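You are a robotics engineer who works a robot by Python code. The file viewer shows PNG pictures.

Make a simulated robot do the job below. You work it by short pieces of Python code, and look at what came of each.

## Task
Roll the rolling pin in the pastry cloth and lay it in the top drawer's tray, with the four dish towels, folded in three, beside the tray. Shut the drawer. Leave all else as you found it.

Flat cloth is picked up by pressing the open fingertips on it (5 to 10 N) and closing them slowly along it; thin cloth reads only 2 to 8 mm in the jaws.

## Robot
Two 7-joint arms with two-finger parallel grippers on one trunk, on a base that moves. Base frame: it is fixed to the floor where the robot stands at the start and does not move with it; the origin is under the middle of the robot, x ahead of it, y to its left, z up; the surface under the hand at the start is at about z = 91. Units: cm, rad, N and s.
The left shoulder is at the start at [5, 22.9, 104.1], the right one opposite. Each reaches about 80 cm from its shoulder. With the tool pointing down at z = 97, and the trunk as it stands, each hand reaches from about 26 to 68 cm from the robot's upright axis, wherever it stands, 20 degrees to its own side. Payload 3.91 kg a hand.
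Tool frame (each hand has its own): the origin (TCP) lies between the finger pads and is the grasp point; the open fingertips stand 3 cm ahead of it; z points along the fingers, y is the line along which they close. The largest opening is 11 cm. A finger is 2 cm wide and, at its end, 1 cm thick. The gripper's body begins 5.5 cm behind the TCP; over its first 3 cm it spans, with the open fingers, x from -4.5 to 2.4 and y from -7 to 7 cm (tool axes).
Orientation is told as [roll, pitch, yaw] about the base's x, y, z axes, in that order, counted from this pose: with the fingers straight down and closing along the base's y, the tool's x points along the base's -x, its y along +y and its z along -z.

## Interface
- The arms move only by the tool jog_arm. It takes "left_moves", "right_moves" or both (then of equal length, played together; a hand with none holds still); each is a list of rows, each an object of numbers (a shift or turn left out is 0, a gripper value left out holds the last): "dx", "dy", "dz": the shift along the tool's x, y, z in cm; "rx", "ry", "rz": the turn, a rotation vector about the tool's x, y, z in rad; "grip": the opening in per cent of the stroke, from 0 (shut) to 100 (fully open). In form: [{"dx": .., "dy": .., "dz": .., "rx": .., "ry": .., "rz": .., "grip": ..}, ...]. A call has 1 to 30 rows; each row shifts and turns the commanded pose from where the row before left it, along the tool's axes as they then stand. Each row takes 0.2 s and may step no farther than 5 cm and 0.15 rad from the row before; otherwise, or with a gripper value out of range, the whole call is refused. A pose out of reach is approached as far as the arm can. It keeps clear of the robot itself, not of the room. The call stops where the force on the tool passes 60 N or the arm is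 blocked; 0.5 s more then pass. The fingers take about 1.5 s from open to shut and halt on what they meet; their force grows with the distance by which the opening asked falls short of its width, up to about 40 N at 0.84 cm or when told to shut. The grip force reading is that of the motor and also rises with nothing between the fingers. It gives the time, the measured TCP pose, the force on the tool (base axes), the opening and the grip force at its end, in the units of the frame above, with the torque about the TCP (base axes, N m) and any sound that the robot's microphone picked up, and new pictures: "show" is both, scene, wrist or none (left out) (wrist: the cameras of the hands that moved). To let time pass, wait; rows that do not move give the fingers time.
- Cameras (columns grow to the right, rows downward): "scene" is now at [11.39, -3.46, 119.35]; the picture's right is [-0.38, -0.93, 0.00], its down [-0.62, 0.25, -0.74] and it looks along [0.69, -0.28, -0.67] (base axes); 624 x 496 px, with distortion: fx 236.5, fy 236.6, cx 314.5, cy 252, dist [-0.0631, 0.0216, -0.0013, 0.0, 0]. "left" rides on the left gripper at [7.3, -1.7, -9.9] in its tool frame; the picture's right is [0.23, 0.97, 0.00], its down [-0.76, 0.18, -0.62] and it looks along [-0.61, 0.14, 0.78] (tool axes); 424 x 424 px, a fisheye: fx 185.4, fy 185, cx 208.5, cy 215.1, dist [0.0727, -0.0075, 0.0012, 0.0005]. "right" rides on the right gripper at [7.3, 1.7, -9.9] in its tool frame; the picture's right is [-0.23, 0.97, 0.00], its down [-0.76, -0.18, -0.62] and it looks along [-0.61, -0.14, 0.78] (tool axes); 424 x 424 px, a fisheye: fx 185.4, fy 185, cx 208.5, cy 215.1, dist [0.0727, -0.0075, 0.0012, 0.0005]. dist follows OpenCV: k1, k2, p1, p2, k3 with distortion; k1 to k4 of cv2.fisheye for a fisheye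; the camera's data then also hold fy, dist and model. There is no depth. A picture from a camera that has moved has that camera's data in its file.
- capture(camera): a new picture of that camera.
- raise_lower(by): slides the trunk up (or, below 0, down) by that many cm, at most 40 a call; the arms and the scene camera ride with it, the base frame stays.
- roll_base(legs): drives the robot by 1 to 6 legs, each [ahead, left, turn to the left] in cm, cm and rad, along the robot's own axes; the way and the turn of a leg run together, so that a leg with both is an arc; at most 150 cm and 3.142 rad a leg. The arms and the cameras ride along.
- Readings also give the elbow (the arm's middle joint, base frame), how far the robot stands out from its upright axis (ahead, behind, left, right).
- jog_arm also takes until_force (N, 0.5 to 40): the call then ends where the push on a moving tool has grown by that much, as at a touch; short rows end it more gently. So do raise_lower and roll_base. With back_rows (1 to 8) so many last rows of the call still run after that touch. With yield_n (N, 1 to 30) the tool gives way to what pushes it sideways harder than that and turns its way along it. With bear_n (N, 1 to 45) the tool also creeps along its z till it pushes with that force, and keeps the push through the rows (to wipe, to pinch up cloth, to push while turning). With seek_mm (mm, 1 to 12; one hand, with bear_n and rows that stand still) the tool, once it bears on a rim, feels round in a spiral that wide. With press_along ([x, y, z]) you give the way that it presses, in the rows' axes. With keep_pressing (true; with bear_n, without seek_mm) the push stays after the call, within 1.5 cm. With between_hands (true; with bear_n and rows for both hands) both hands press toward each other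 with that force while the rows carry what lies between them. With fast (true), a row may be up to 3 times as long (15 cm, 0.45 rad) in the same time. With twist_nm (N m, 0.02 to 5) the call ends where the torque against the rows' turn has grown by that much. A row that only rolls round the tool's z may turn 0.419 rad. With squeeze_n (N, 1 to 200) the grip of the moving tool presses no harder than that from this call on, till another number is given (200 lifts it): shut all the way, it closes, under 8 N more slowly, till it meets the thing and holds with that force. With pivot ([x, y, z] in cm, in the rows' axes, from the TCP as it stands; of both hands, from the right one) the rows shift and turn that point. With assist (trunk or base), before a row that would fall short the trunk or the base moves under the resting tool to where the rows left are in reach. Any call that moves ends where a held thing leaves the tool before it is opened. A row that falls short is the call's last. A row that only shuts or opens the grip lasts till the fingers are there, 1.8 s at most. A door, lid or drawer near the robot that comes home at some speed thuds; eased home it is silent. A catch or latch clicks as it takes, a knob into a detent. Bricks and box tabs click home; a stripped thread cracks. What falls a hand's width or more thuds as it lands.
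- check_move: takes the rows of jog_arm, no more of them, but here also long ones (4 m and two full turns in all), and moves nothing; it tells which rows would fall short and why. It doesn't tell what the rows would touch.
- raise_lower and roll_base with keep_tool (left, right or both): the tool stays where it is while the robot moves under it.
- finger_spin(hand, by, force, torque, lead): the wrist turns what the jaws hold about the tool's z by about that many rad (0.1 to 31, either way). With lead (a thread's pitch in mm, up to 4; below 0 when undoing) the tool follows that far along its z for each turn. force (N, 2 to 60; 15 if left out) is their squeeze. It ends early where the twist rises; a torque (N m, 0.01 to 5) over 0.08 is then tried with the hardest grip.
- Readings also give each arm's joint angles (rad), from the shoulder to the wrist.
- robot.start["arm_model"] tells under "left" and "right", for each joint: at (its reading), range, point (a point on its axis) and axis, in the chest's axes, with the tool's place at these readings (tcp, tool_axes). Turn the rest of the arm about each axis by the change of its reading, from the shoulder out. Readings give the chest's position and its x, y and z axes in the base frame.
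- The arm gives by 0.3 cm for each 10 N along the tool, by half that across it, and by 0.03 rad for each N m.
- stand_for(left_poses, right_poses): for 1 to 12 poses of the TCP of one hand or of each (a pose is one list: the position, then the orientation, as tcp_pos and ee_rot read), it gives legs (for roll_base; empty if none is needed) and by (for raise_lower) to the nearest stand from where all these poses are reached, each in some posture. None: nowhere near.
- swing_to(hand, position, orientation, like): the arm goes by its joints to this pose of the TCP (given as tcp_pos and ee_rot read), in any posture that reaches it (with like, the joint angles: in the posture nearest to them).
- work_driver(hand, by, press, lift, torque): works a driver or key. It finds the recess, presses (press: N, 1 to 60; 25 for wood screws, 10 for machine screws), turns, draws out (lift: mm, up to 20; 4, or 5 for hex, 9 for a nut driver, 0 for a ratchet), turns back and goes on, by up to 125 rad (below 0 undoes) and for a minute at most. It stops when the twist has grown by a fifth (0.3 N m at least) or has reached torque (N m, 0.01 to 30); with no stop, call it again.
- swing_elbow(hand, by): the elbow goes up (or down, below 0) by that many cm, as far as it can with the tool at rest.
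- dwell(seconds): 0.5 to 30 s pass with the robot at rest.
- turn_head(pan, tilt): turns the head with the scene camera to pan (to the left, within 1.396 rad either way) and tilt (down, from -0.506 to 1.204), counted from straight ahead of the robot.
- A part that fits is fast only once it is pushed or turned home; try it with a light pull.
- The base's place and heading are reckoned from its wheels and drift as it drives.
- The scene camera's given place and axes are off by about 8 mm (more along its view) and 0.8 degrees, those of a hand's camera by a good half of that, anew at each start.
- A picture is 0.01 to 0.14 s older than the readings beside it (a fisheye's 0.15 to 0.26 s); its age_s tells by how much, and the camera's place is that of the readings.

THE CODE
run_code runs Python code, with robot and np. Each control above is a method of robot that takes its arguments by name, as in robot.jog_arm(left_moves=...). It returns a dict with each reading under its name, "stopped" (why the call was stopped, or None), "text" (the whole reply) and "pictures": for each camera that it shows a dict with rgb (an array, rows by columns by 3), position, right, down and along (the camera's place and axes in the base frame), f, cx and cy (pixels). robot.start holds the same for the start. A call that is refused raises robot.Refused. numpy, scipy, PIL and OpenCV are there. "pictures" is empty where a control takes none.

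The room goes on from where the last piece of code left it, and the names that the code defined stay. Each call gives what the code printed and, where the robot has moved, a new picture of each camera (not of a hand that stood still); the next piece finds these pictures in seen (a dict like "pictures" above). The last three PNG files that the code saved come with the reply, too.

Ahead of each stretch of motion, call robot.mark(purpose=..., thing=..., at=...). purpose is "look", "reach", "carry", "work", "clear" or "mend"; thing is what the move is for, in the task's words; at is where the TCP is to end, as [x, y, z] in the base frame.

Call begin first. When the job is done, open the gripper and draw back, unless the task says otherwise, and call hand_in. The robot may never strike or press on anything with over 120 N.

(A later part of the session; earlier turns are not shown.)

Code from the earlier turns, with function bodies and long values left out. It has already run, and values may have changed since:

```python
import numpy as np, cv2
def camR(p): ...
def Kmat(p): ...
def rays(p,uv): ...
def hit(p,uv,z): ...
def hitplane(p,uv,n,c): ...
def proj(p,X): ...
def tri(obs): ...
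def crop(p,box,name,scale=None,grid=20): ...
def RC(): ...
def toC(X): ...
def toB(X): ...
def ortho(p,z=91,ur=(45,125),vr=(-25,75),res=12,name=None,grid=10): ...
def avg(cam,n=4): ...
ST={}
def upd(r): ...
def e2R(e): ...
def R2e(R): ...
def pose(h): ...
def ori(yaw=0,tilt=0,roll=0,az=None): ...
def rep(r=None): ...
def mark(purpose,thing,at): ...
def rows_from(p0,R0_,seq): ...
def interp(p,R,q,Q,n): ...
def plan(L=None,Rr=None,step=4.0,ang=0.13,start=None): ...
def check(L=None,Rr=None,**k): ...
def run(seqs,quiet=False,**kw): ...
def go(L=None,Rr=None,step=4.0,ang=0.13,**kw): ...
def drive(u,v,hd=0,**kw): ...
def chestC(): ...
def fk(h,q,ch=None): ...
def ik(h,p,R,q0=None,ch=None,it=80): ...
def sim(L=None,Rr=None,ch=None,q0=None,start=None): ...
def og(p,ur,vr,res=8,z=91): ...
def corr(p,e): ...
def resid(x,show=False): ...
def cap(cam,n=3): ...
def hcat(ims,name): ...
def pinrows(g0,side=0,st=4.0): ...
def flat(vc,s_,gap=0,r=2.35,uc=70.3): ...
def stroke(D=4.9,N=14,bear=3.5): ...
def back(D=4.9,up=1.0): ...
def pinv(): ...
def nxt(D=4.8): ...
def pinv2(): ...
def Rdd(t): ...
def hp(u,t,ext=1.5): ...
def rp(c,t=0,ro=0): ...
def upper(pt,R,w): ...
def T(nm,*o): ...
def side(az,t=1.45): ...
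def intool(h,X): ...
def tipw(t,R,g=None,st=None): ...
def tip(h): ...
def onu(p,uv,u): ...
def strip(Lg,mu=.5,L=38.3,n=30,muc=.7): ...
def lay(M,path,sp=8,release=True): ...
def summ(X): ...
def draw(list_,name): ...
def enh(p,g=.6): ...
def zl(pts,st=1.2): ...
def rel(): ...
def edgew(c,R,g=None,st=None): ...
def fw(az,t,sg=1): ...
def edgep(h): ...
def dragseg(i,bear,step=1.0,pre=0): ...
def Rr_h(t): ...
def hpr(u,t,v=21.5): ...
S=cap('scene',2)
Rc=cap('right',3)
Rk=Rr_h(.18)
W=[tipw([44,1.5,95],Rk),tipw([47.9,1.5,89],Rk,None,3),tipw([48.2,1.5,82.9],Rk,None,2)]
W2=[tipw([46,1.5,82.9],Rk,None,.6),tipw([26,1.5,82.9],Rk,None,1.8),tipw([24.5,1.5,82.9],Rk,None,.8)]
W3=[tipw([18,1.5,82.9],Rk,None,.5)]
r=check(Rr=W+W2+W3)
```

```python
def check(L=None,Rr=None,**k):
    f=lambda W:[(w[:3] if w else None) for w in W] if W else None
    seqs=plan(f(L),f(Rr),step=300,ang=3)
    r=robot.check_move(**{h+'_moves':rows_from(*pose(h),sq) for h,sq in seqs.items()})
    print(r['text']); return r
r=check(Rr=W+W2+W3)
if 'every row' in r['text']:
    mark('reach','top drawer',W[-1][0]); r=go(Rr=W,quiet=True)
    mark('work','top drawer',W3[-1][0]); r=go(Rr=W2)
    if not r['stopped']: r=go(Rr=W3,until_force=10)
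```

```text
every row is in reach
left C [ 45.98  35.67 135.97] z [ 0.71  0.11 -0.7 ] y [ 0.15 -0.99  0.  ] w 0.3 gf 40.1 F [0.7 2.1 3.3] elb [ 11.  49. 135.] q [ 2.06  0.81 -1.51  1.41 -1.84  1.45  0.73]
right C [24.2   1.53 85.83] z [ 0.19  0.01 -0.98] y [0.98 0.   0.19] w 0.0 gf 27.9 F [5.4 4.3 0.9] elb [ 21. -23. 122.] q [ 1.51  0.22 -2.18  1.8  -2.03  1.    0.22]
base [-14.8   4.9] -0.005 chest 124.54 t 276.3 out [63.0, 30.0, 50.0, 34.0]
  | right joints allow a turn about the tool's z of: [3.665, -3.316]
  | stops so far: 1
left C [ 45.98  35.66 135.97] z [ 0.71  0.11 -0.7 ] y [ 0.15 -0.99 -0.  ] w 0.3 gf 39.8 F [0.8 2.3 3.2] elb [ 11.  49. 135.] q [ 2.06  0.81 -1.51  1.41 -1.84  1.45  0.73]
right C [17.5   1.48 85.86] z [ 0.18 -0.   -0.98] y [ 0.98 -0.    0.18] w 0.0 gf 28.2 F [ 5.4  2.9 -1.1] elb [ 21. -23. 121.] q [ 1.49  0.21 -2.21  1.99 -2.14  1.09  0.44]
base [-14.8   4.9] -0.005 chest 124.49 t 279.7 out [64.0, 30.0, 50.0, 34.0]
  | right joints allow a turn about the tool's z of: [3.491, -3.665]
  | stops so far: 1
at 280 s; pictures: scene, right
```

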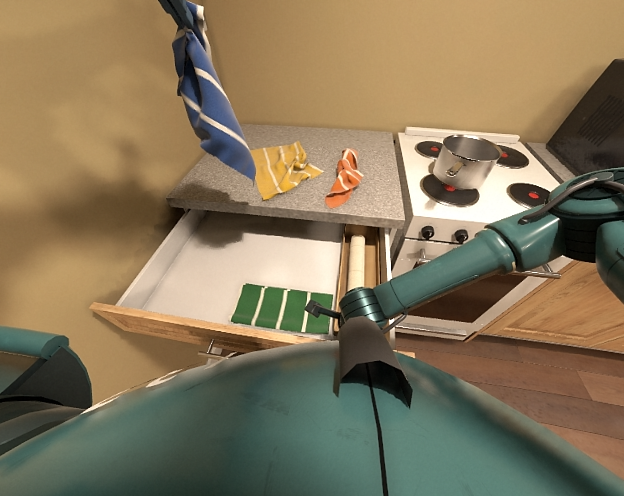

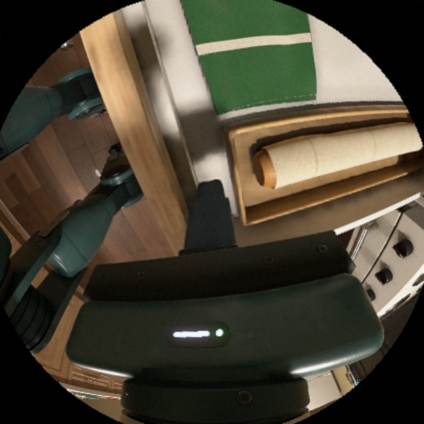

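```python
Rw=[tipw([19,1.5,83.2],Rk,None,1),tipw([21,1.5,92],Rk,44),([31,2,100],ori(-np.pi/2,tilt=.7,az=np.pi/2),None),([37,8,103],side(1.5,1.62),None)]
Lw=[None,([45,33,138],None,None),([42,28,141],fw(.1,.85),None),([38.5,24,144],fw(.1,.9),None)]
sim(Lw,Rw); r=check(Lw,Rw)
if 'every row' in r['text']:
    mark('reach','blue dish towel',Rw[-1][0])
    r=go(Lw,Rw,step=3); r=upd(robot.dwell(seconds=2.5))
    S=cap('scene',1); Rc=cap('right',1)
    hcat([crop(S,(200,0,360,230),None,scale=4,grid=10),crop(Rc,(110,0,320,230),None,scale=4,grid=10)],'c.png')
```

```text
l [ 45.  33. 138.] err 0.0 0.00 q [ 2.1   0.76 -1.5   1.41 -1.83  1.51  0.77] elb [ 11.  48. 137.] wr [ 32.  31. 151.] maxv 48
l [ 42.  28. 141.] err 0.0 0.00 q [ 2.16  0.71 -1.46  1.51 -1.82  1.55  0.86] elb [ 11.  47. 138.] wr [ 28.  27. 154.] maxv 47
l [ 38.  24. 144.] err 0.0 0.00 q [ 2.23  0.65 -1.44  1.57 -1.81  1.63  0.97] elb [ 11.  45. 141.] wr [ 24.  23. 156.] maxv 45
r [18.  2. 86.] err 0.0 0.00 q [ 1.5   0.21 -2.2   1.97 -2.12  1.08  0.4 ] elb [ 21. -23. 121.] wr [ 15.   1. 105.] maxv -23
r [20.  2. 95.] err 0.0 0.00 q [ 1.71  0.28 -2.08  2.06 -1.88  1.14  0.29] elb [ 20. -25. 128.] wr [ 17.   1. 114.] maxv -25
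r [ 31.   2. 100.] err 0.0 0.00 q [ 1.51  0.65 -1.8   1.73 -1.21  0.72 -0.72] elb [ 16. -35. 122.] wr [ 31. -10. 115.] maxv -32
r [ 37.   8. 103.] err 0.0 0.00 q [ 0.82  0.43 -1.08  1.3  -0.53  0.79 -1.73] elb [ 12. -29. 106.] wr [ 36. -11. 102.] maxv -29
every row is in reach
left C [ 38.51  24.03 144.13] z [ 0.78  0.08 -0.62] y [ 0.1  -0.99 -0.  ] w 0.3 gf 40.1 F [0.9 2.2 3.5] elb [ 11.  45. 140.] q [ 2.22  0.65 -1.42  1.57 -1.82  1.64  0.97]
right C [ 36.93   8.12 102.72] z [0.06 1.   0.04] y [ 1.   -0.06 -0.01] w 4.79 gf 0.0 F [ 0.3 -0.1  0.2] elb [ 12. -29. 105.] q [ 0.81  0.42 -1.05  1.29 -0.57  0.81 -1.7 ]
base [-14.8   4.9] -0.005 chest 124.52 t 284.9 out [57.0, 30.0, 47.0, 41.0]
  | left joints allow a turn about the tool's z of: [3.84, -2.094]
  | right joints allow a turn about the tool's z of: [5.585, -1.571]
  | stops so far: 1
at 288 s; pictures: scene, right, left, c.png
```

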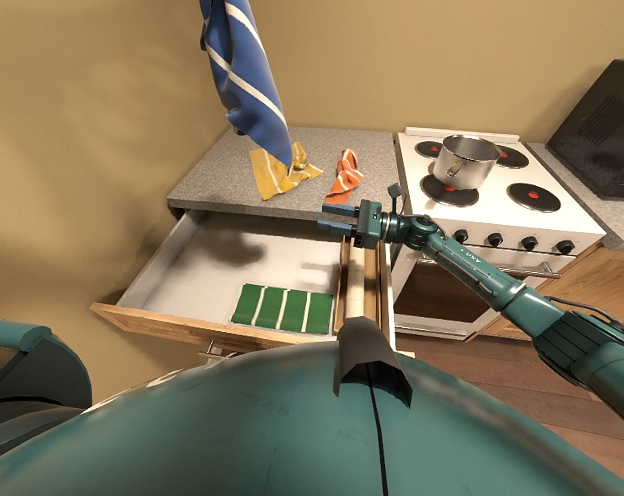

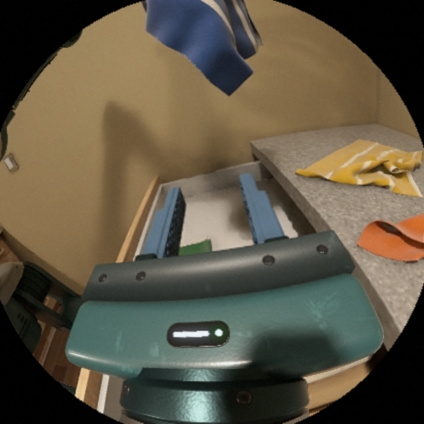

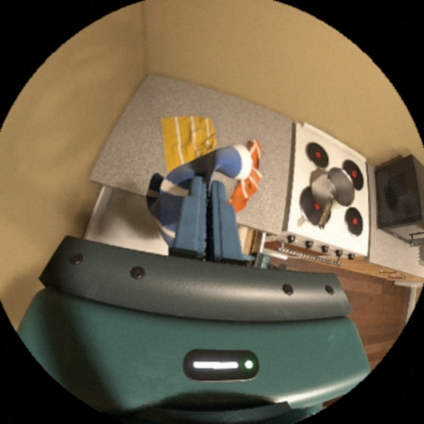

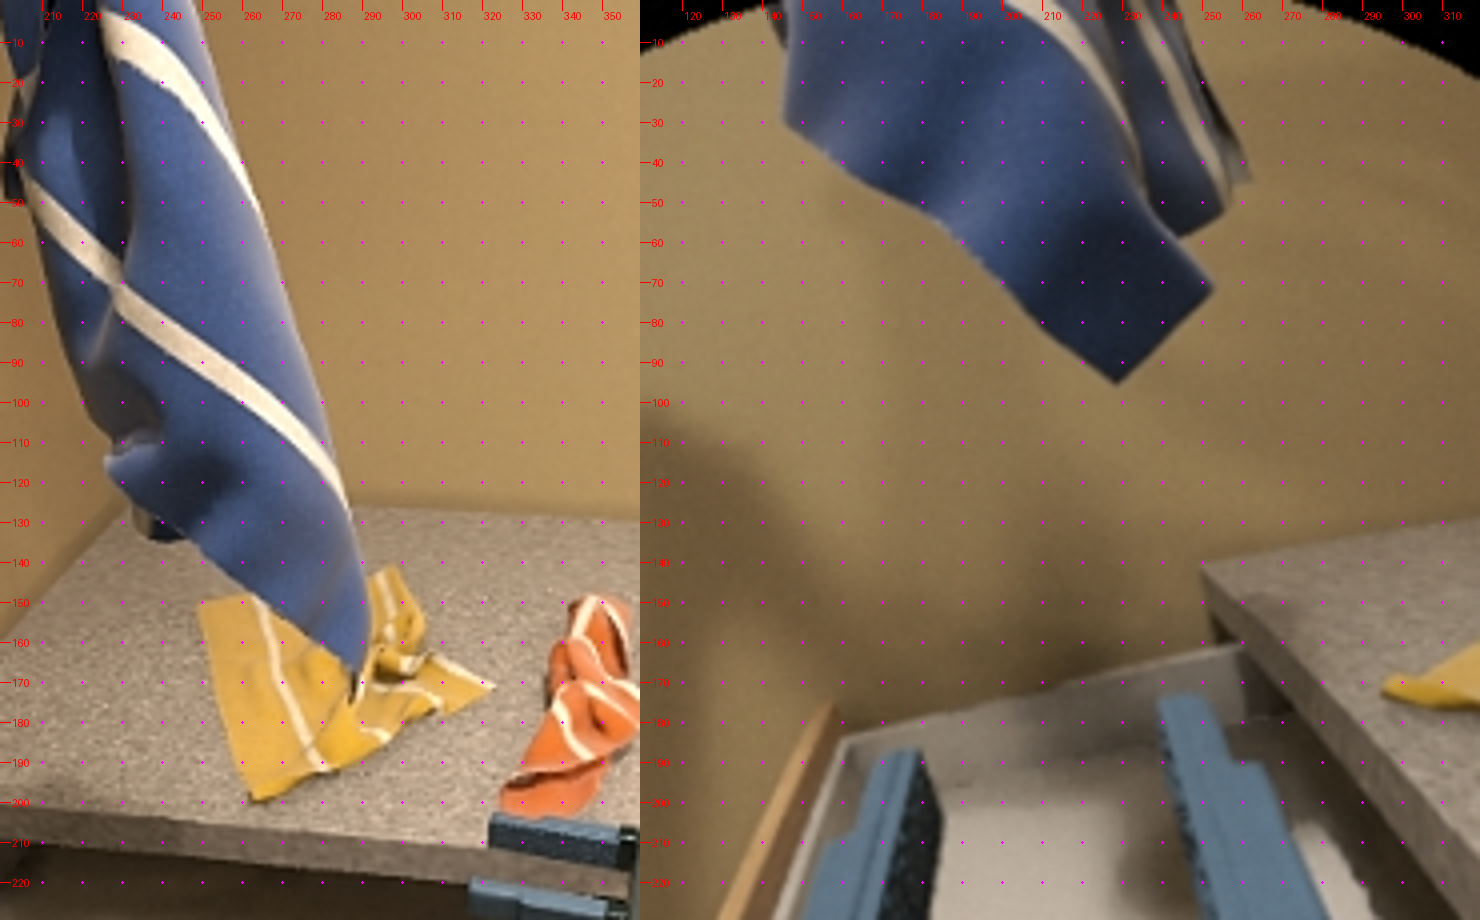

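```python
import inspect
S=cap('scene'); Rc=cap('right'); Lc=cap('left')
from PIL import Image
print(pose('left'),pose('right'))
print(tip('left'),tip('right'))
Image.fromarray(np.asarray(S['rgb']).astype(np.uint8)).resize((1248,992),Image.LANCZOS).save('s.png')
Image.fromarray(np.asarray(Rc['rgb']).astype(np.uint8)).resize((1060,1060),Image.LANCZOS).save('r.png')
Image.fromarray(np.asarray(Lc['rgb']).astype(np.uint8)).resize((848,848),Image.LANCZOS).save('l.png')
print(S.keys())
```

```text
(array([ 38.61238779,  24.05504332, 144.11      ]), array([[ 0.61938179,  0.10214194,  0.77841713],
       [ 0.06114924, -0.99476497,  0.08187448],
       [ 0.78270491, -0.00311195, -0.6223852 ]])) (array([ 36.92599695,   8.12492763, 102.72      ]), array([[ 0.00437981,  0.99803891,  0.06244317],
       [-0.04356271, -0.06219407,  0.99711293],
       [ 0.99904109, -0.00708736,  0.04320488]]))
[ 40.94763917  24.30066678 142.24284439] [ 37.11332648  11.11626641 102.84961463]
dict_keys(['position', 'right', 'down', 'along', 'f', 'cx', 'cy', 'fy', 'dist', 'model', 'age_s', 'rgb'])
at 288 s; pictures: s.png, r.png, l.png
```

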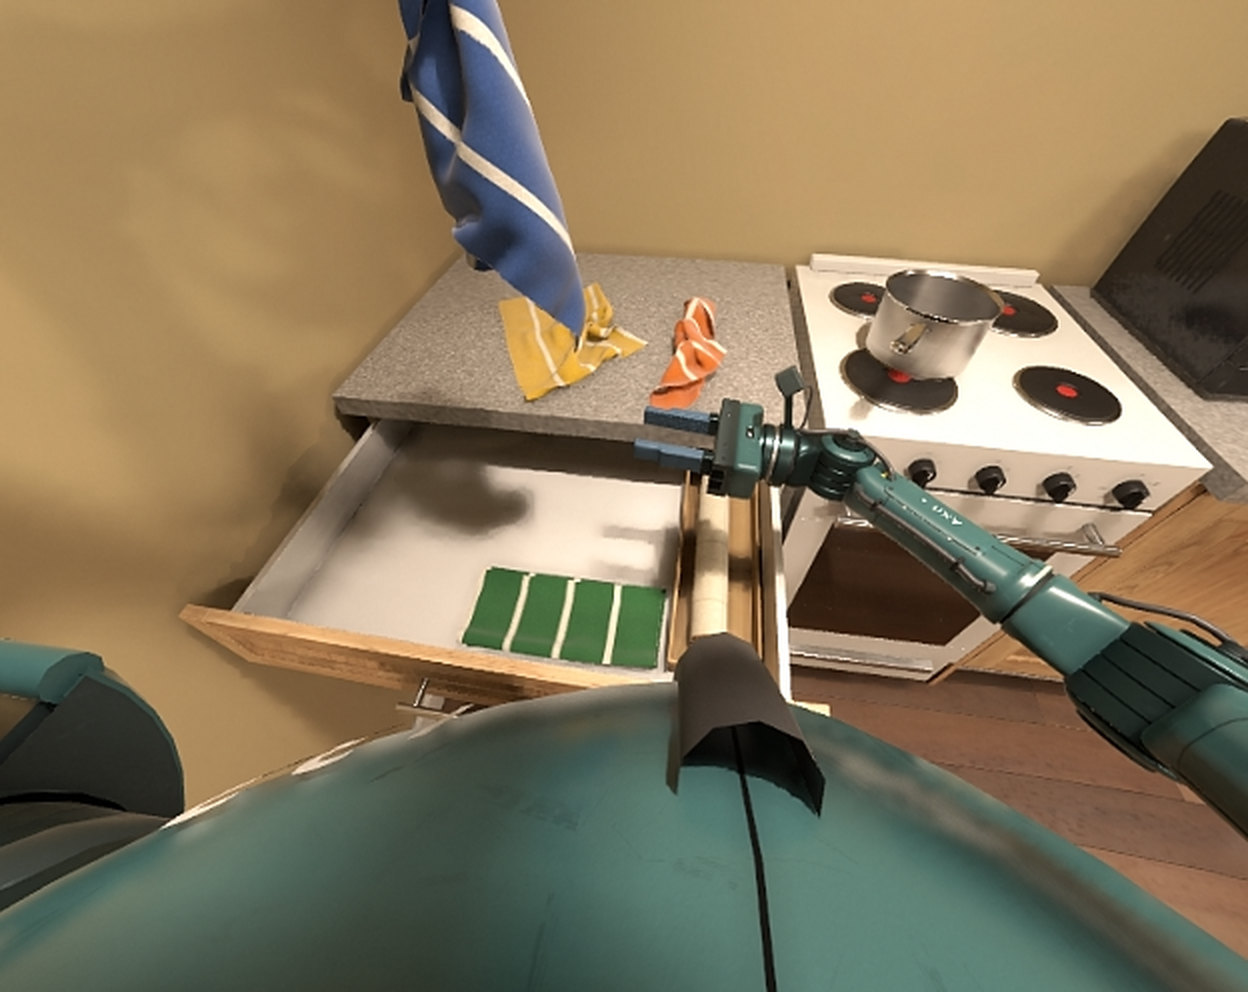

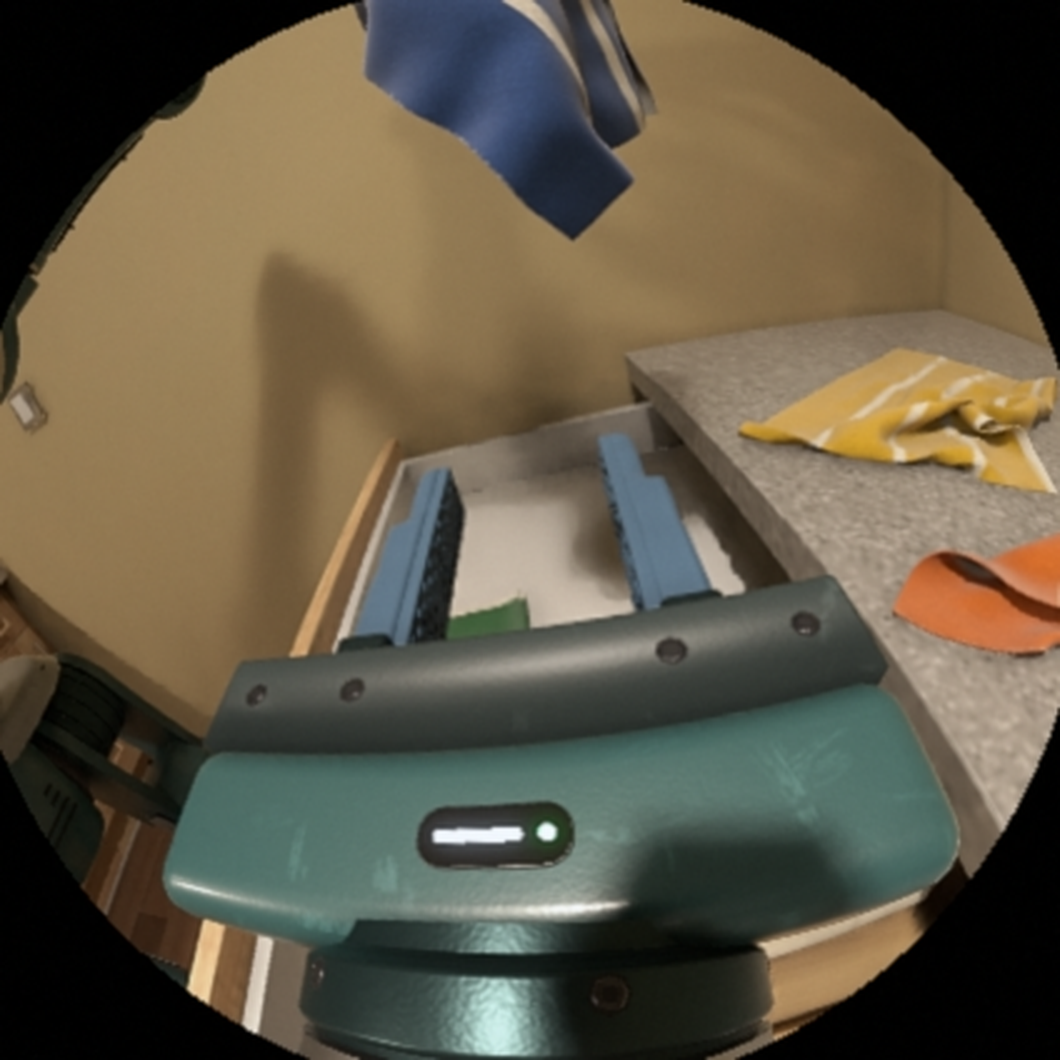

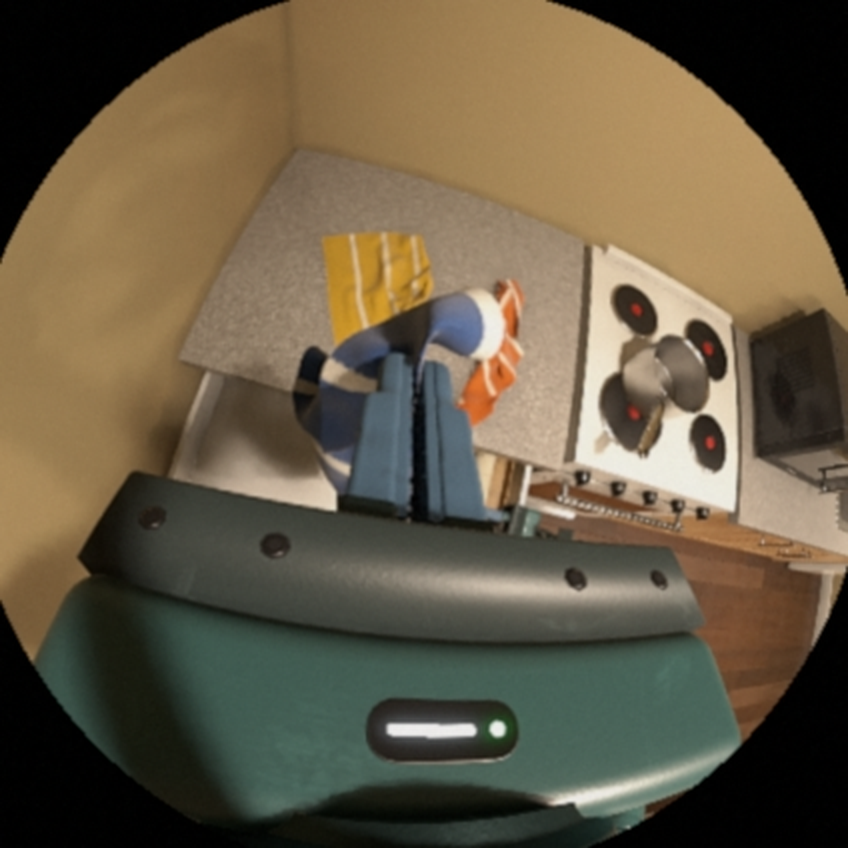

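```python
tipA=tip('left')
crop(S,(215,90,315,190),'a.png',scale=9,grid=10)
crop(Rc,(130,0,280,110),'b.png',scale=7,grid=10)
Cc=T('corner',(S,(288,175.5)),(Rc,(229,95.5)))
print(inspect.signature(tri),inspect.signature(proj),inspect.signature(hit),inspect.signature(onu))
```

```text
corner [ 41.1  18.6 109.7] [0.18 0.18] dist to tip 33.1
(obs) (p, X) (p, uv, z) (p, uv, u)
at 288 s; pictures: a.png, b.png
```

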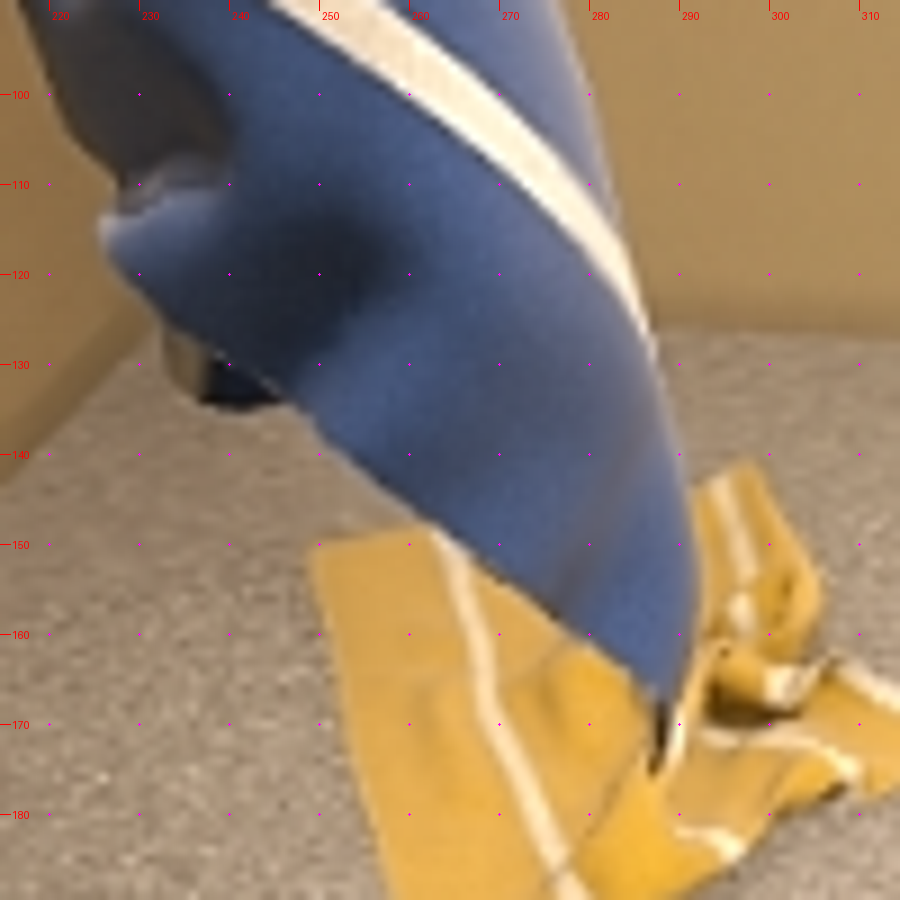

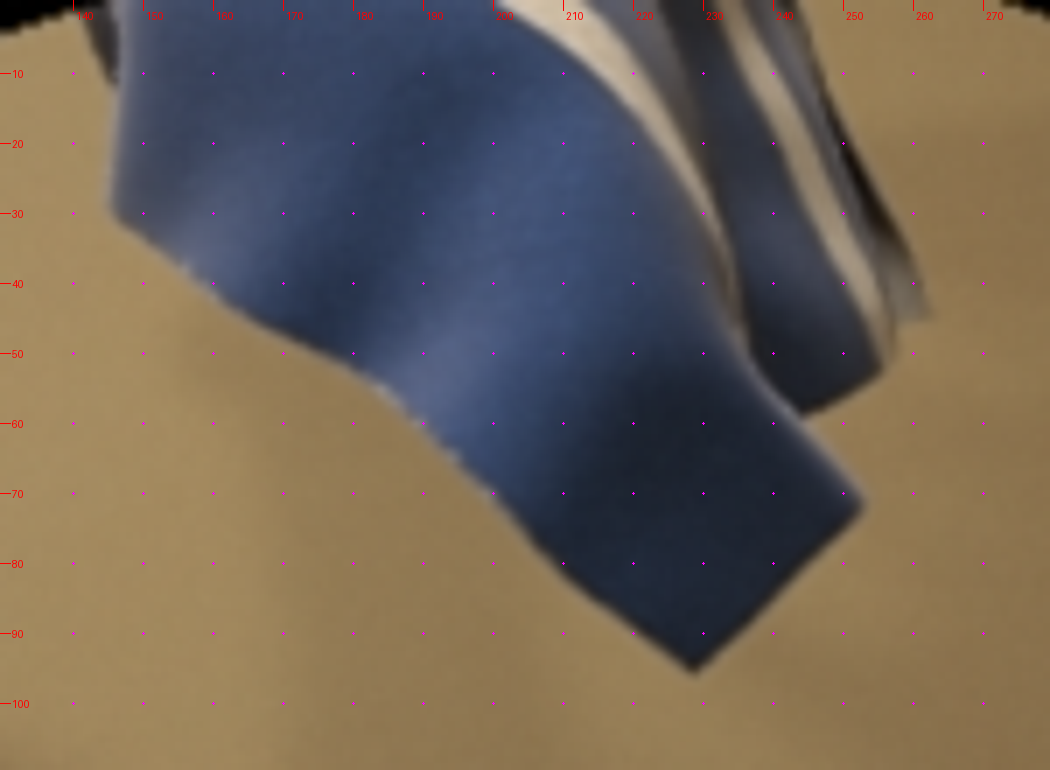

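```python
def match(pA,uv,pB,poly,n=60):
    best=None
    poly=np.array(poly,float)
    for a,b in zip(poly[:-1],poly[1:]):
        for s in np.linspace(0,1,n):
            q=a+(b-a)*s
            X,e=tri([(pA,uv),(pB,tuple(q))])
            if best is None or sum(e)<best[0]: best=(sum(e),toC(X),q)
    return best
longS=[(288,175.5),(287,167),(278,159),(262,148),(248,135),(226,116)]
shortS=[(288,175.5),(289.5,170),(292,158),(291,145),(288,130)]
for uv in [(220,89),(210,81),(198,68),(185,55),(165,44),(145,29)]:
    b=match(Rc,uv,S,longS); print('long',uv,round(b[0],2),b[1].round(1),b[2].round(1))
for uv in [(240,84),(253,72)]:
    b=match(Rc,uv,S,shortS); print('short',uv,round(b[0],2),b[1].round(1),b[2].round(1))
print(toC(S['position']),toC(Rc['position']))
print(ST.keys() if hasattr(ST,'keys') else ST)
```

```text
long (220, 89) 0.07 [ 40.2  18.3 110.4] [288.  175.5]
long (210, 81) 0.0 [ 39.3  18.1 111.4] [287.8 173.8]
long (198, 68) 0.0 [ 38.5  17.8 112.9] [287.3 169.3]
long (185, 55) 0.01 [ 37.6  18.3 114.6] [283.2 163.6]
long (165, 44) 0.0 [ 35.9  18.8 116.5] [277.5 158.6]
long (145, 29) 0.0 [ 34.1  21.  119.7] [259.2 145.4]
short (240, 84) 0.02 [ 42.3  18.4 110.5] [289.5 169.8]
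short (253, 72) 0.01 [ 43.9  18.3 111.5] [291.2 161.9]
[ -3.14364352   6.01139693 137.93458031] [ 37.69546067  -2.64849159 110.01664643]
dict_keys(['stopped', 'clock', 'left_tcp_pos', 'left_ee_rot', 'left_wrist_force', 'left_wrist_torque', 'left_gripper_width', 'left_gripper_force', 'left_joint angles', 'left_elbow', 'right_tcp_pos', 'right_ee_rot', 'right_wrist_force', 'right_wrist_torque', 'right_gripper_width', 'right_gripper_force', 'right_joint angles', 'right_elbow', 'trunk travel left (down, up)', 'robot x, y, heading', 'stands out', 'chest position', 'chest axes', 'head pan, tilt', 'arm_model', 'stops so far', 'stopped in leg 1', "left joints allow a turn about the tool's z of", 'left_mean force', 'right_mean force', 'stopped in row 5 (left hand)', "right joints allow a turn about the tool's z of", 'stopped in row 3 (right hand)'])
at 288 s; pictures: none, as the robot has not moved
```

```python
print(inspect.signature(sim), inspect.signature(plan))
for k in ['left_joint angles','right_joint angles','left_elbow','right_elbow','chest position','trunk travel left (down, up)','robot x, y, heading']: print(k,ST[k])
print([ (j['range']) for j in robot.start['arm_model']['left']['joints']] if 'joints' in robot.start['arm_model']['left'] else robot.start['arm_model']['left'].keys())
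def Rz(a): return np.array([[np.cos(a),-np.sin(a),0],[np.sin(a),np.cos(a),0],[0,0,1]])
tl=tip('left'); RL0=pose('left')[1]
for D in [-1.6,-1.9]:
  for t in [2.0,2.3]:
    tl2=np.array([42,19,146.])
    c2=tl2+Rz(D)@(Cc-tl)
    az=np.pi+.12+D
    R=side(az,t)
    L=[tipw(tl2,Rz(D)@RL0)]
    W=[tipw(c2-4*R[:,2],R)]
    print('D',D,'t',t,'corner',c2.round(1))
    try: sim(L,W)
    except Exception as e: print(e)
```

```text
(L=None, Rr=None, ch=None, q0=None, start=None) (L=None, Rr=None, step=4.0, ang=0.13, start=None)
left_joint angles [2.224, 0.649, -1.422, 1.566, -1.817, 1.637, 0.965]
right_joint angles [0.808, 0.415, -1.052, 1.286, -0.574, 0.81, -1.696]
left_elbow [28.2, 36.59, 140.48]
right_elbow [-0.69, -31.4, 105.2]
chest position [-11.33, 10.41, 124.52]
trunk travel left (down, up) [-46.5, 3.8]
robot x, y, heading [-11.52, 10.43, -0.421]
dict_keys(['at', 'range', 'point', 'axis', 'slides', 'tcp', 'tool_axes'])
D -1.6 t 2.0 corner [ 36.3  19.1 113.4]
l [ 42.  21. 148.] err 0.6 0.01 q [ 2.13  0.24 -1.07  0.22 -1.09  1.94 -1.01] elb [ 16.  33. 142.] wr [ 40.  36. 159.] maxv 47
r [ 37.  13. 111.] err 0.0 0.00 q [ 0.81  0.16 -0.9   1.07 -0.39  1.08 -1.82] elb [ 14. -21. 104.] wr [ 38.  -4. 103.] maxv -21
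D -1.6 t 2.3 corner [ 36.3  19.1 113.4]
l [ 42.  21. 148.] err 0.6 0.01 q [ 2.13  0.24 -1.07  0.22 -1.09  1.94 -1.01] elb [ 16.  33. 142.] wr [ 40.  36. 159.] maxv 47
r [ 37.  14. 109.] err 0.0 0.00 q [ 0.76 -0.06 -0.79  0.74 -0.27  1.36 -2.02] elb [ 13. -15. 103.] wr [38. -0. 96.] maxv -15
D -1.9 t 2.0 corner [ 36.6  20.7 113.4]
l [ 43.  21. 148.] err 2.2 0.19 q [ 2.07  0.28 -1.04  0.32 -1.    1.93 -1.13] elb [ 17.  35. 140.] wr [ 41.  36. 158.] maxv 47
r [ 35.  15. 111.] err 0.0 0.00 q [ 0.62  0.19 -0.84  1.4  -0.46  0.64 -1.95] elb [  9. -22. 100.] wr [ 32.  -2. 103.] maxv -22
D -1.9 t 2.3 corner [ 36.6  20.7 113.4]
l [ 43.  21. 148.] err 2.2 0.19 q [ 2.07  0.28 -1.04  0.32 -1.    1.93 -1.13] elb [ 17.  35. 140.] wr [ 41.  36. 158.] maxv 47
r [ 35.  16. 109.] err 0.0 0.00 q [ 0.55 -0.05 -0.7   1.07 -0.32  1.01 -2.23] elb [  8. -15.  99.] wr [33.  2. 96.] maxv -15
at 288 s; pictures: none, as the robot has not moved
```

```python
for tl2 in [np.array([40,22,143.]),np.array([41,22,144.5])]:
    D=-1.65;t=2.25
    c2=tl2+Rz(D)@(Cc-tl)
    az=np.pi+.12+D
    R=side(az,t)
    L=[tipw(tl2,Rz(D)@RL0)]
    W=[tipw(c2-5*R[:,2],R)]
    print('corner',c2.round(1),az)
    sim(L,W); check(L,W)
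```

```text
corner [ 34.3  22.3 110.4] 1.6115926535897933
l [ 40.  24. 145.] err 0.0 0.00 q [ 2.02  0.44 -1.08  0.56 -0.99  1.91 -0.94] elb [ 16.  39. 138.] wr [ 40.  39. 157.] maxv 48
r [ 35.  16. 105.] err 0.0 0.00 q [ 0.68 -0.07 -0.81  0.79 -0.31  1.29 -2.11] elb [ 11. -14. 101.] wr [35.  1. 93.] maxv -14
every row is in reach
corner [ 35.3  22.3 111.9] 1.6115926535897933
l [ 41.  24. 146.] err 0.2 0.01 q [ 2.2   0.27 -1.96  0.18 -0.25  1.97 -1.17] elb [ 16.  34. 142.] wr [ 40.  39. 158.] maxv 48
r [ 36.  16. 107.] err 0.0 0.00 q [ 0.71 -0.07 -0.8   0.79 -0.31  1.27 -2.08] elb [ 12. -14. 102.] wr [36.  1. 95.] maxv -14
every row is in reach
at 288 s; pictures: scene
```

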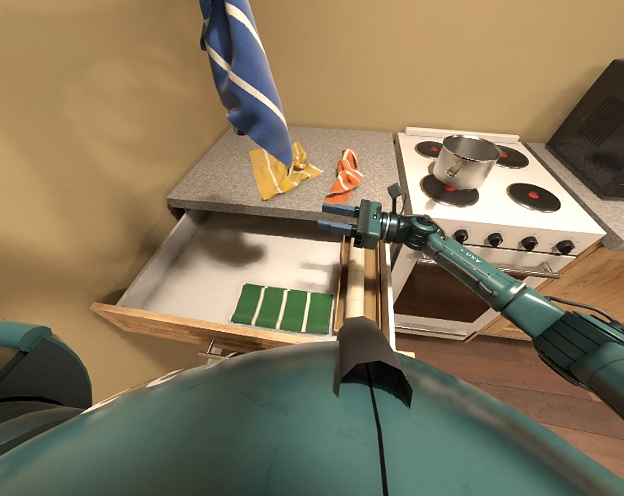

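```python
tl2=np.array([40,22,143.]);D=-1.65;t=2.25
c2=tl2+Rz(D)@(Cc-tl); az=np.pi+.12+D; R=side(az,t)
mark('reach','blue dish towel corner',c2-6.5*R[:,2])
L=[tipw(tl+(tl2-tl)*s,Rz(D*s)@RL0) for s in (.5,1)]
p0,R0=pose('right')
W=[((p0+c2-6.5*R[:,2])/2,side(1.55,1.95),44),(c2-6.5*R[:,2],R,44)]
r=go(L,W,ang=.1); rep(r)
r=robot.dwell(seconds=2.0)
S=cap('scene'); Rc=cap('right')
print(proj(S,toB(c2)),proj(Rc,toB(c2)))
Image.fromarray(np.asarray(S['rgb']).astype(np.uint8)).resize((1248,992),Image.LANCZOS).save('s.png')
Image.fromarray(np.asarray(Rc['rgb']).astype(np.uint8)).resize((1060,1060),Image.LANCZOS).save('r.png')
```

```text
left C [ 38.01  25.15 144.01] z [ 0.46 -0.72  0.51] y [-0.78 -0.61 -0.16] w 0.3 gf 39.9 F [0.1 2.7 0.6] elb [  6.  43. 147.] q [ 2.57  0.55 -2.1   1.13 -0.79  1.47  1.2 ]
right C [33.86  6.4  95.73] z [0.59 0.81 0.  ] y [ 0.48 -0.35 -0.81] w 4.79 gf 0.0 F [ 0.4 -0.5  0.2] elb [ 19. -11. 116.] q [ 1.25 -0.18 -1.44  0.19 -1.07  1.86 -2.22]
base [-14.8   4.9] -0.005 chest 124.69 t 294.9 out [66.0, 30.0, 45.0, 30.0]
  | right hand out of reach, approached as far as the arm can: row 15 (row 15: the arm is stretched; short by 0.3 cm and 0.087 rad)
  | left joints allow a turn about the tool's z of: [4.363, -1.92]
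  | right joints allow a turn about the tool's z of: [5.236, -0.698]
  | stops so far: 1
left C [ 38.01  25.15 144.01] z [ 0.46 -0.72  0.51] y [-0.78 -0.61 -0.16] w 0.3 gf 39.9 F [0.1 2.7 0.6] elb [  6.  43. 147.] q [ 2.57  0.55 -2.1   1.13 -0.79  1.47  1.2 ]
right C [33.86  6.4  95.73] z [0.59 0.81 0.  ] y [ 0.48 -0.35 -0.81] w 4.79 gf 0.0 F [ 0.4 -0.5  0.2] elb [ 19. -11. 116.] q [ 1.25 -0.18 -1.44  0.19 -1.07  1.86 -2.22]
base [-14.8   4.9] -0.005 chest 124.69 t 294.9 out [66.0, 30.0, 45.0, 30.0]
  | right hand out of reach, approached as far as the arm can: row 15 (row 15: the arm is stretched; short by 0.3 cm and 0.087 rad)
  | left joints allow a turn about the tool's z of: [4.363, -1.92]
  | right joints allow a turn about the tool's z of: [5.236, -0.698]
  | stops so far: 1
[[261.67090556 191.0515015 ]] [[-100. -100.]]
at 297 s; pictures: scene, right, left, s.png, r.png
```

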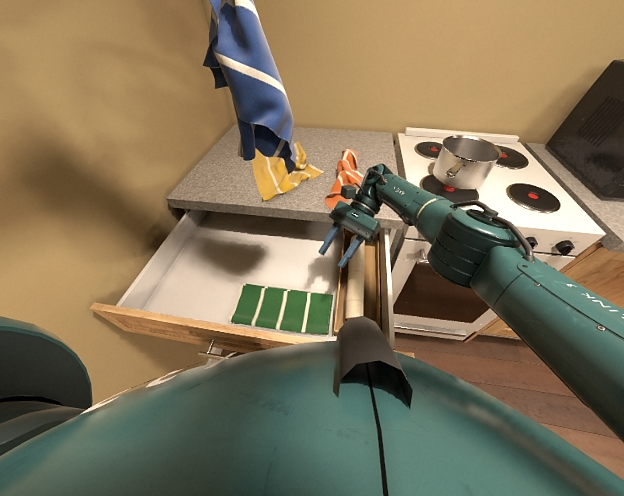

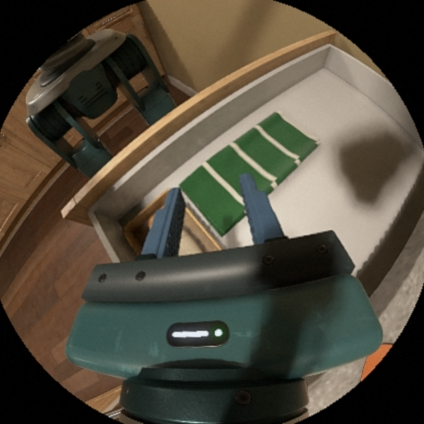

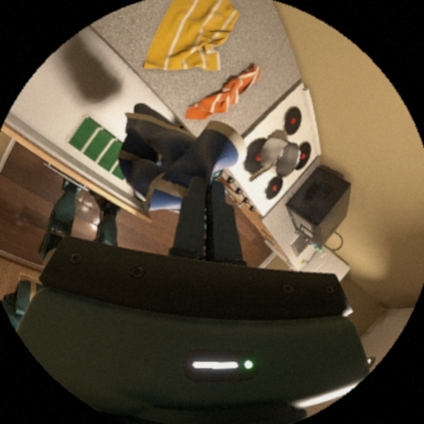

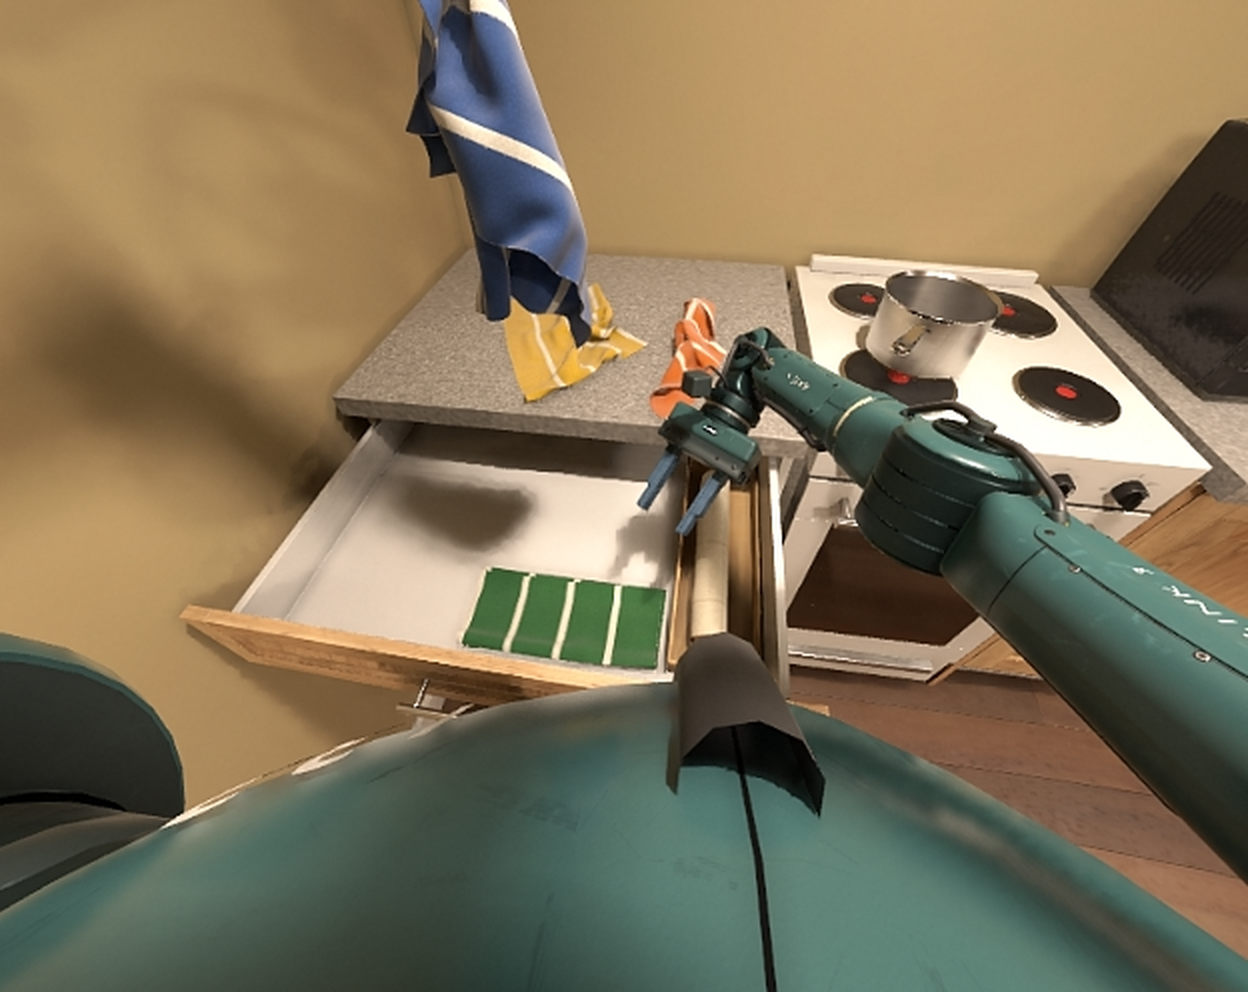

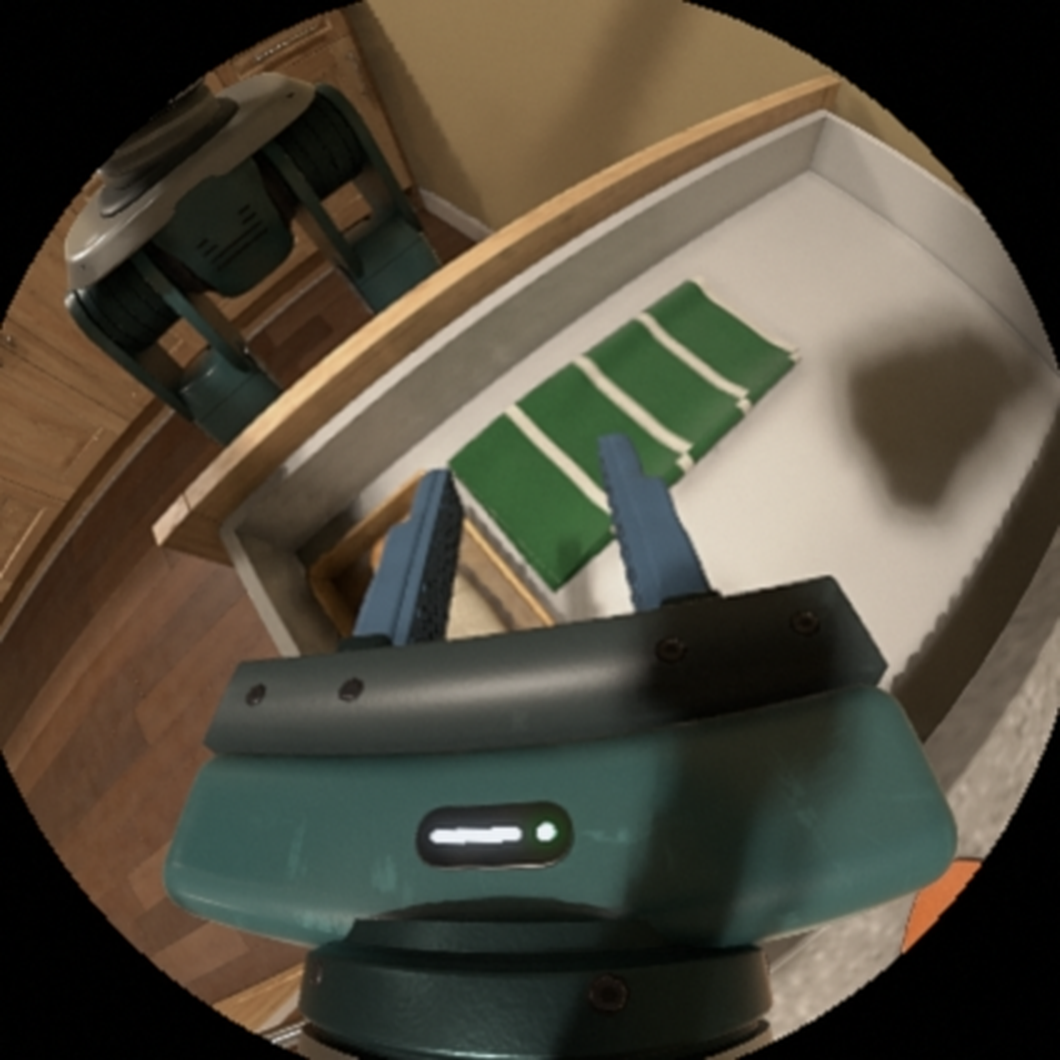

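```python
import types
used=set()
def names(co):
    s=set(co.co_names)
    for c in co.co_consts:
        if isinstance(c,types.CodeType): s|=names(c)
    return s
G=globals()
for k,f in list(G.items()):
    if isinstance(f,types.FunctionType) and f.__globals__ is G:
        n={x for x in names(f.__code__) if x in G and not isinstance(G[x],(types.FunctionType,types.ModuleType,type))}
        if n: print(k,n)
R0=np.diag([-1.,1,-1])
rep()
print(pose('left')[1].round(2)); print(pose('right')[1].round(2))
print(side(1.5,1.62).round(2))
```

```text
RC {'A0'}
avg {'robot'}
upd {'ST'}
e2R {'R0'}
R2e {'R0'}
pose {'ST'}
ori {'R0'}
rep {'ST', 'A0'}
mark {'robot'}
check {'robot'}
run {'robot'}
drive {'robot', 'ST', 'A0'}
chestC {'ST'}
fk {'AM'}
ik {'ST', 'AM'}
sim {'ST'}
T {'tipA'}
resid {'pts0', 'obs', 'views'}
cap {'CE'}
flat {'Rf'}
stroke {'robot', 'ST', 'be'}
back {'robot'}
hp {'hb'}
zl {'ZF', 'RR', 'vR', 'X0', 'RL', 'vL'}
dragseg {'PLy', 'PRo'}
left C [ 38.01  25.15 144.01] z [ 0.4  -0.29 -0.87] y [ 0.53 -0.7   0.48] w 0.3 gf 39.9 F [0.1 2.7 0.6] elb [  6.  43. 147.] q [ 2.57  0.55 -2.1   1.13 -0.79  1.47  1.2 ]
right C [33.86  6.4  95.73] z [-0.67  0.44 -0.6 ] y [0.53 0.85 0.03] w 4.79 gf 0.0 F [ 0.4 -0.5  0.2] elb [ 19. -11. 116.] q [ 1.25 -0.18 -1.44  0.19 -1.07  1.86 -2.22]
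base [-14.8   4.9] -0.005 chest 124.69 t 294.9 out [66.0, 30.0, 45.0, 30.0]
[[ 0.75  0.53  0.4 ]
 [ 0.65 -0.7  -0.29]
 [ 0.13  0.48 -0.87]]
[[-0.52  0.53 -0.67]
 [ 0.3   0.85  0.44]
 [ 0.8   0.03 -0.6 ]]
[[-0.    1.    0.07]
 [-0.05 -0.07  1.  ]
 [ 1.    0.    0.05]]
at 297 s; pictures: none, as the robot has not moved
```

```python
print(toC(toB([40,20,100.])), Rz(.5).round(2))
Rg_=side(az,t); RLt=Rz(D)@RL0
L=[tipw(tl2,RLt)]
W=[([34.3,11,100],side(1.9,1.6),44),(c2-6.5*Rg_[:,2],Rg_,44)]
print(RLt.round(2), Rg_.round(2))
sim(L*2,W); check(L*2,W)
```

```text
[ 40.  20. 100.] [[ 0.88 -0.48  0.  ]
 [ 0.48  0.88  0.  ]
 [ 0.    0.    1.  ]]
[[ 0.01 -1.    0.02]
 [-0.62 -0.02 -0.78]
 [ 0.78 -0.   -0.62]] [[ 0.03  1.   -0.03]
 [-0.63  0.04  0.78]
 [ 0.78 -0.    0.63]]
l [ 40.  24. 145.] err 0.0 0.00 q [ 2.15  0.48 -1.56  0.57 -0.59  1.82 -1.03] elb [ 14.  40. 140.] wr [ 40.  39. 157.] maxv 47
l [ 40.  24. 145.] err 0.0 0.00 q [ 2.15  0.48 -1.56  0.57 -0.59  1.82 -1.03] elb [ 14.  40. 140.] wr [ 40.  39. 157.] maxv 40
r [ 34.  11. 100.] err 0.0 0.00 q [ 0.9   0.17 -1.05  0.86 -0.66  1.34 -1.76] elb [ 15. -22. 106.] wr [40. -7. 99.] maxv -15
r [ 34.  17. 106.] err 0.0 0.00 q [ 0.67 -0.1  -0.76  0.8  -0.38  1.27 -2.08] elb [ 11. -13. 102.] wr [35.  3. 94.] maxv -13
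every row is in reach
at 297 s; pictures: scene
```

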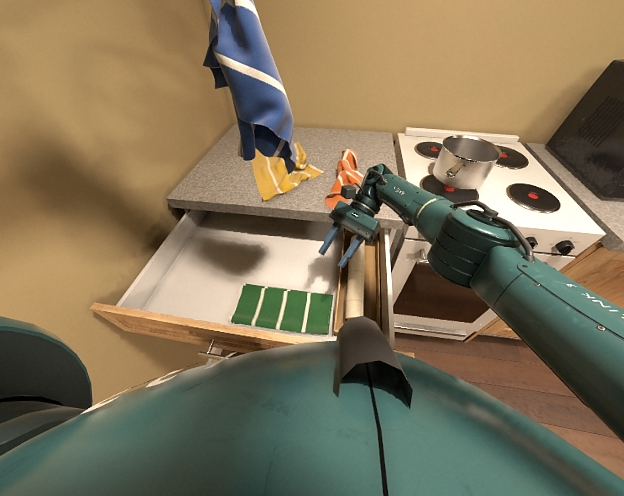

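```python
mark('mend','blue dish towel corner',c2-7*Rg_[:,2])
W=[([34.3,11,100],side(1.9,1.6),44),(c2-7*Rg_[:,2],Rg_,44)]
r=go(L*2,W,ang=.12)
r=robot.dwell(seconds=2.0)
S=cap('scene'); Rc=cap('right')
print(proj(S,toB(c2)),proj(Rc,toB(c2)))
def sv(p,name,k=2):
    im=Image.fromarray(np.asarray(p['rgb']).astype(np.uint8)); im.resize((int(im.width*k),int(im.height*k)),Image.LANCZOS).save(name)
crop(S,(190,90,350,250),'a.png',scale=6,grid=10); crop(Rc,(110,0,330,240),'b.png',scale=4,grid=20)
```

```text
left C [ 39.98  24.32 144.84] z [ 0.02 -0.78 -0.62] y [-1.   -0.03 -0.  ] w 0.3 gf 40.3 F [ 0.   3.9 -2.1] elb [ 15.  40. 140.] q [ 2.14  0.47 -1.51  0.56 -0.64  1.83 -1.02]
right C [ 34.51  16.92 106.05] z [-0.03  0.78  0.63] y [ 1.    0.04 -0.  ] w 4.79 gf 0.0 F [ 0.1 -0.3  0. ] elb [ 11. -14. 102.] q [ 0.69 -0.08 -0.82  0.8  -0.3   1.26 -2.11]
base [-14.8   4.9] -0.005 chest 124.48 t 302.4 out [60.0, 30.0, 41.0, 30.0]
  | left joints allow a turn about the tool's z of: [1.92, -4.189]
  | right joints allow a turn about the tool's z of: [5.585, -1.047]
  | stops so far: 1
[[261.47121441 190.07689619]] [[212.10968489 168.01642192]]
at 305 s; pictures: scene, right, left, a.png, b.png
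```

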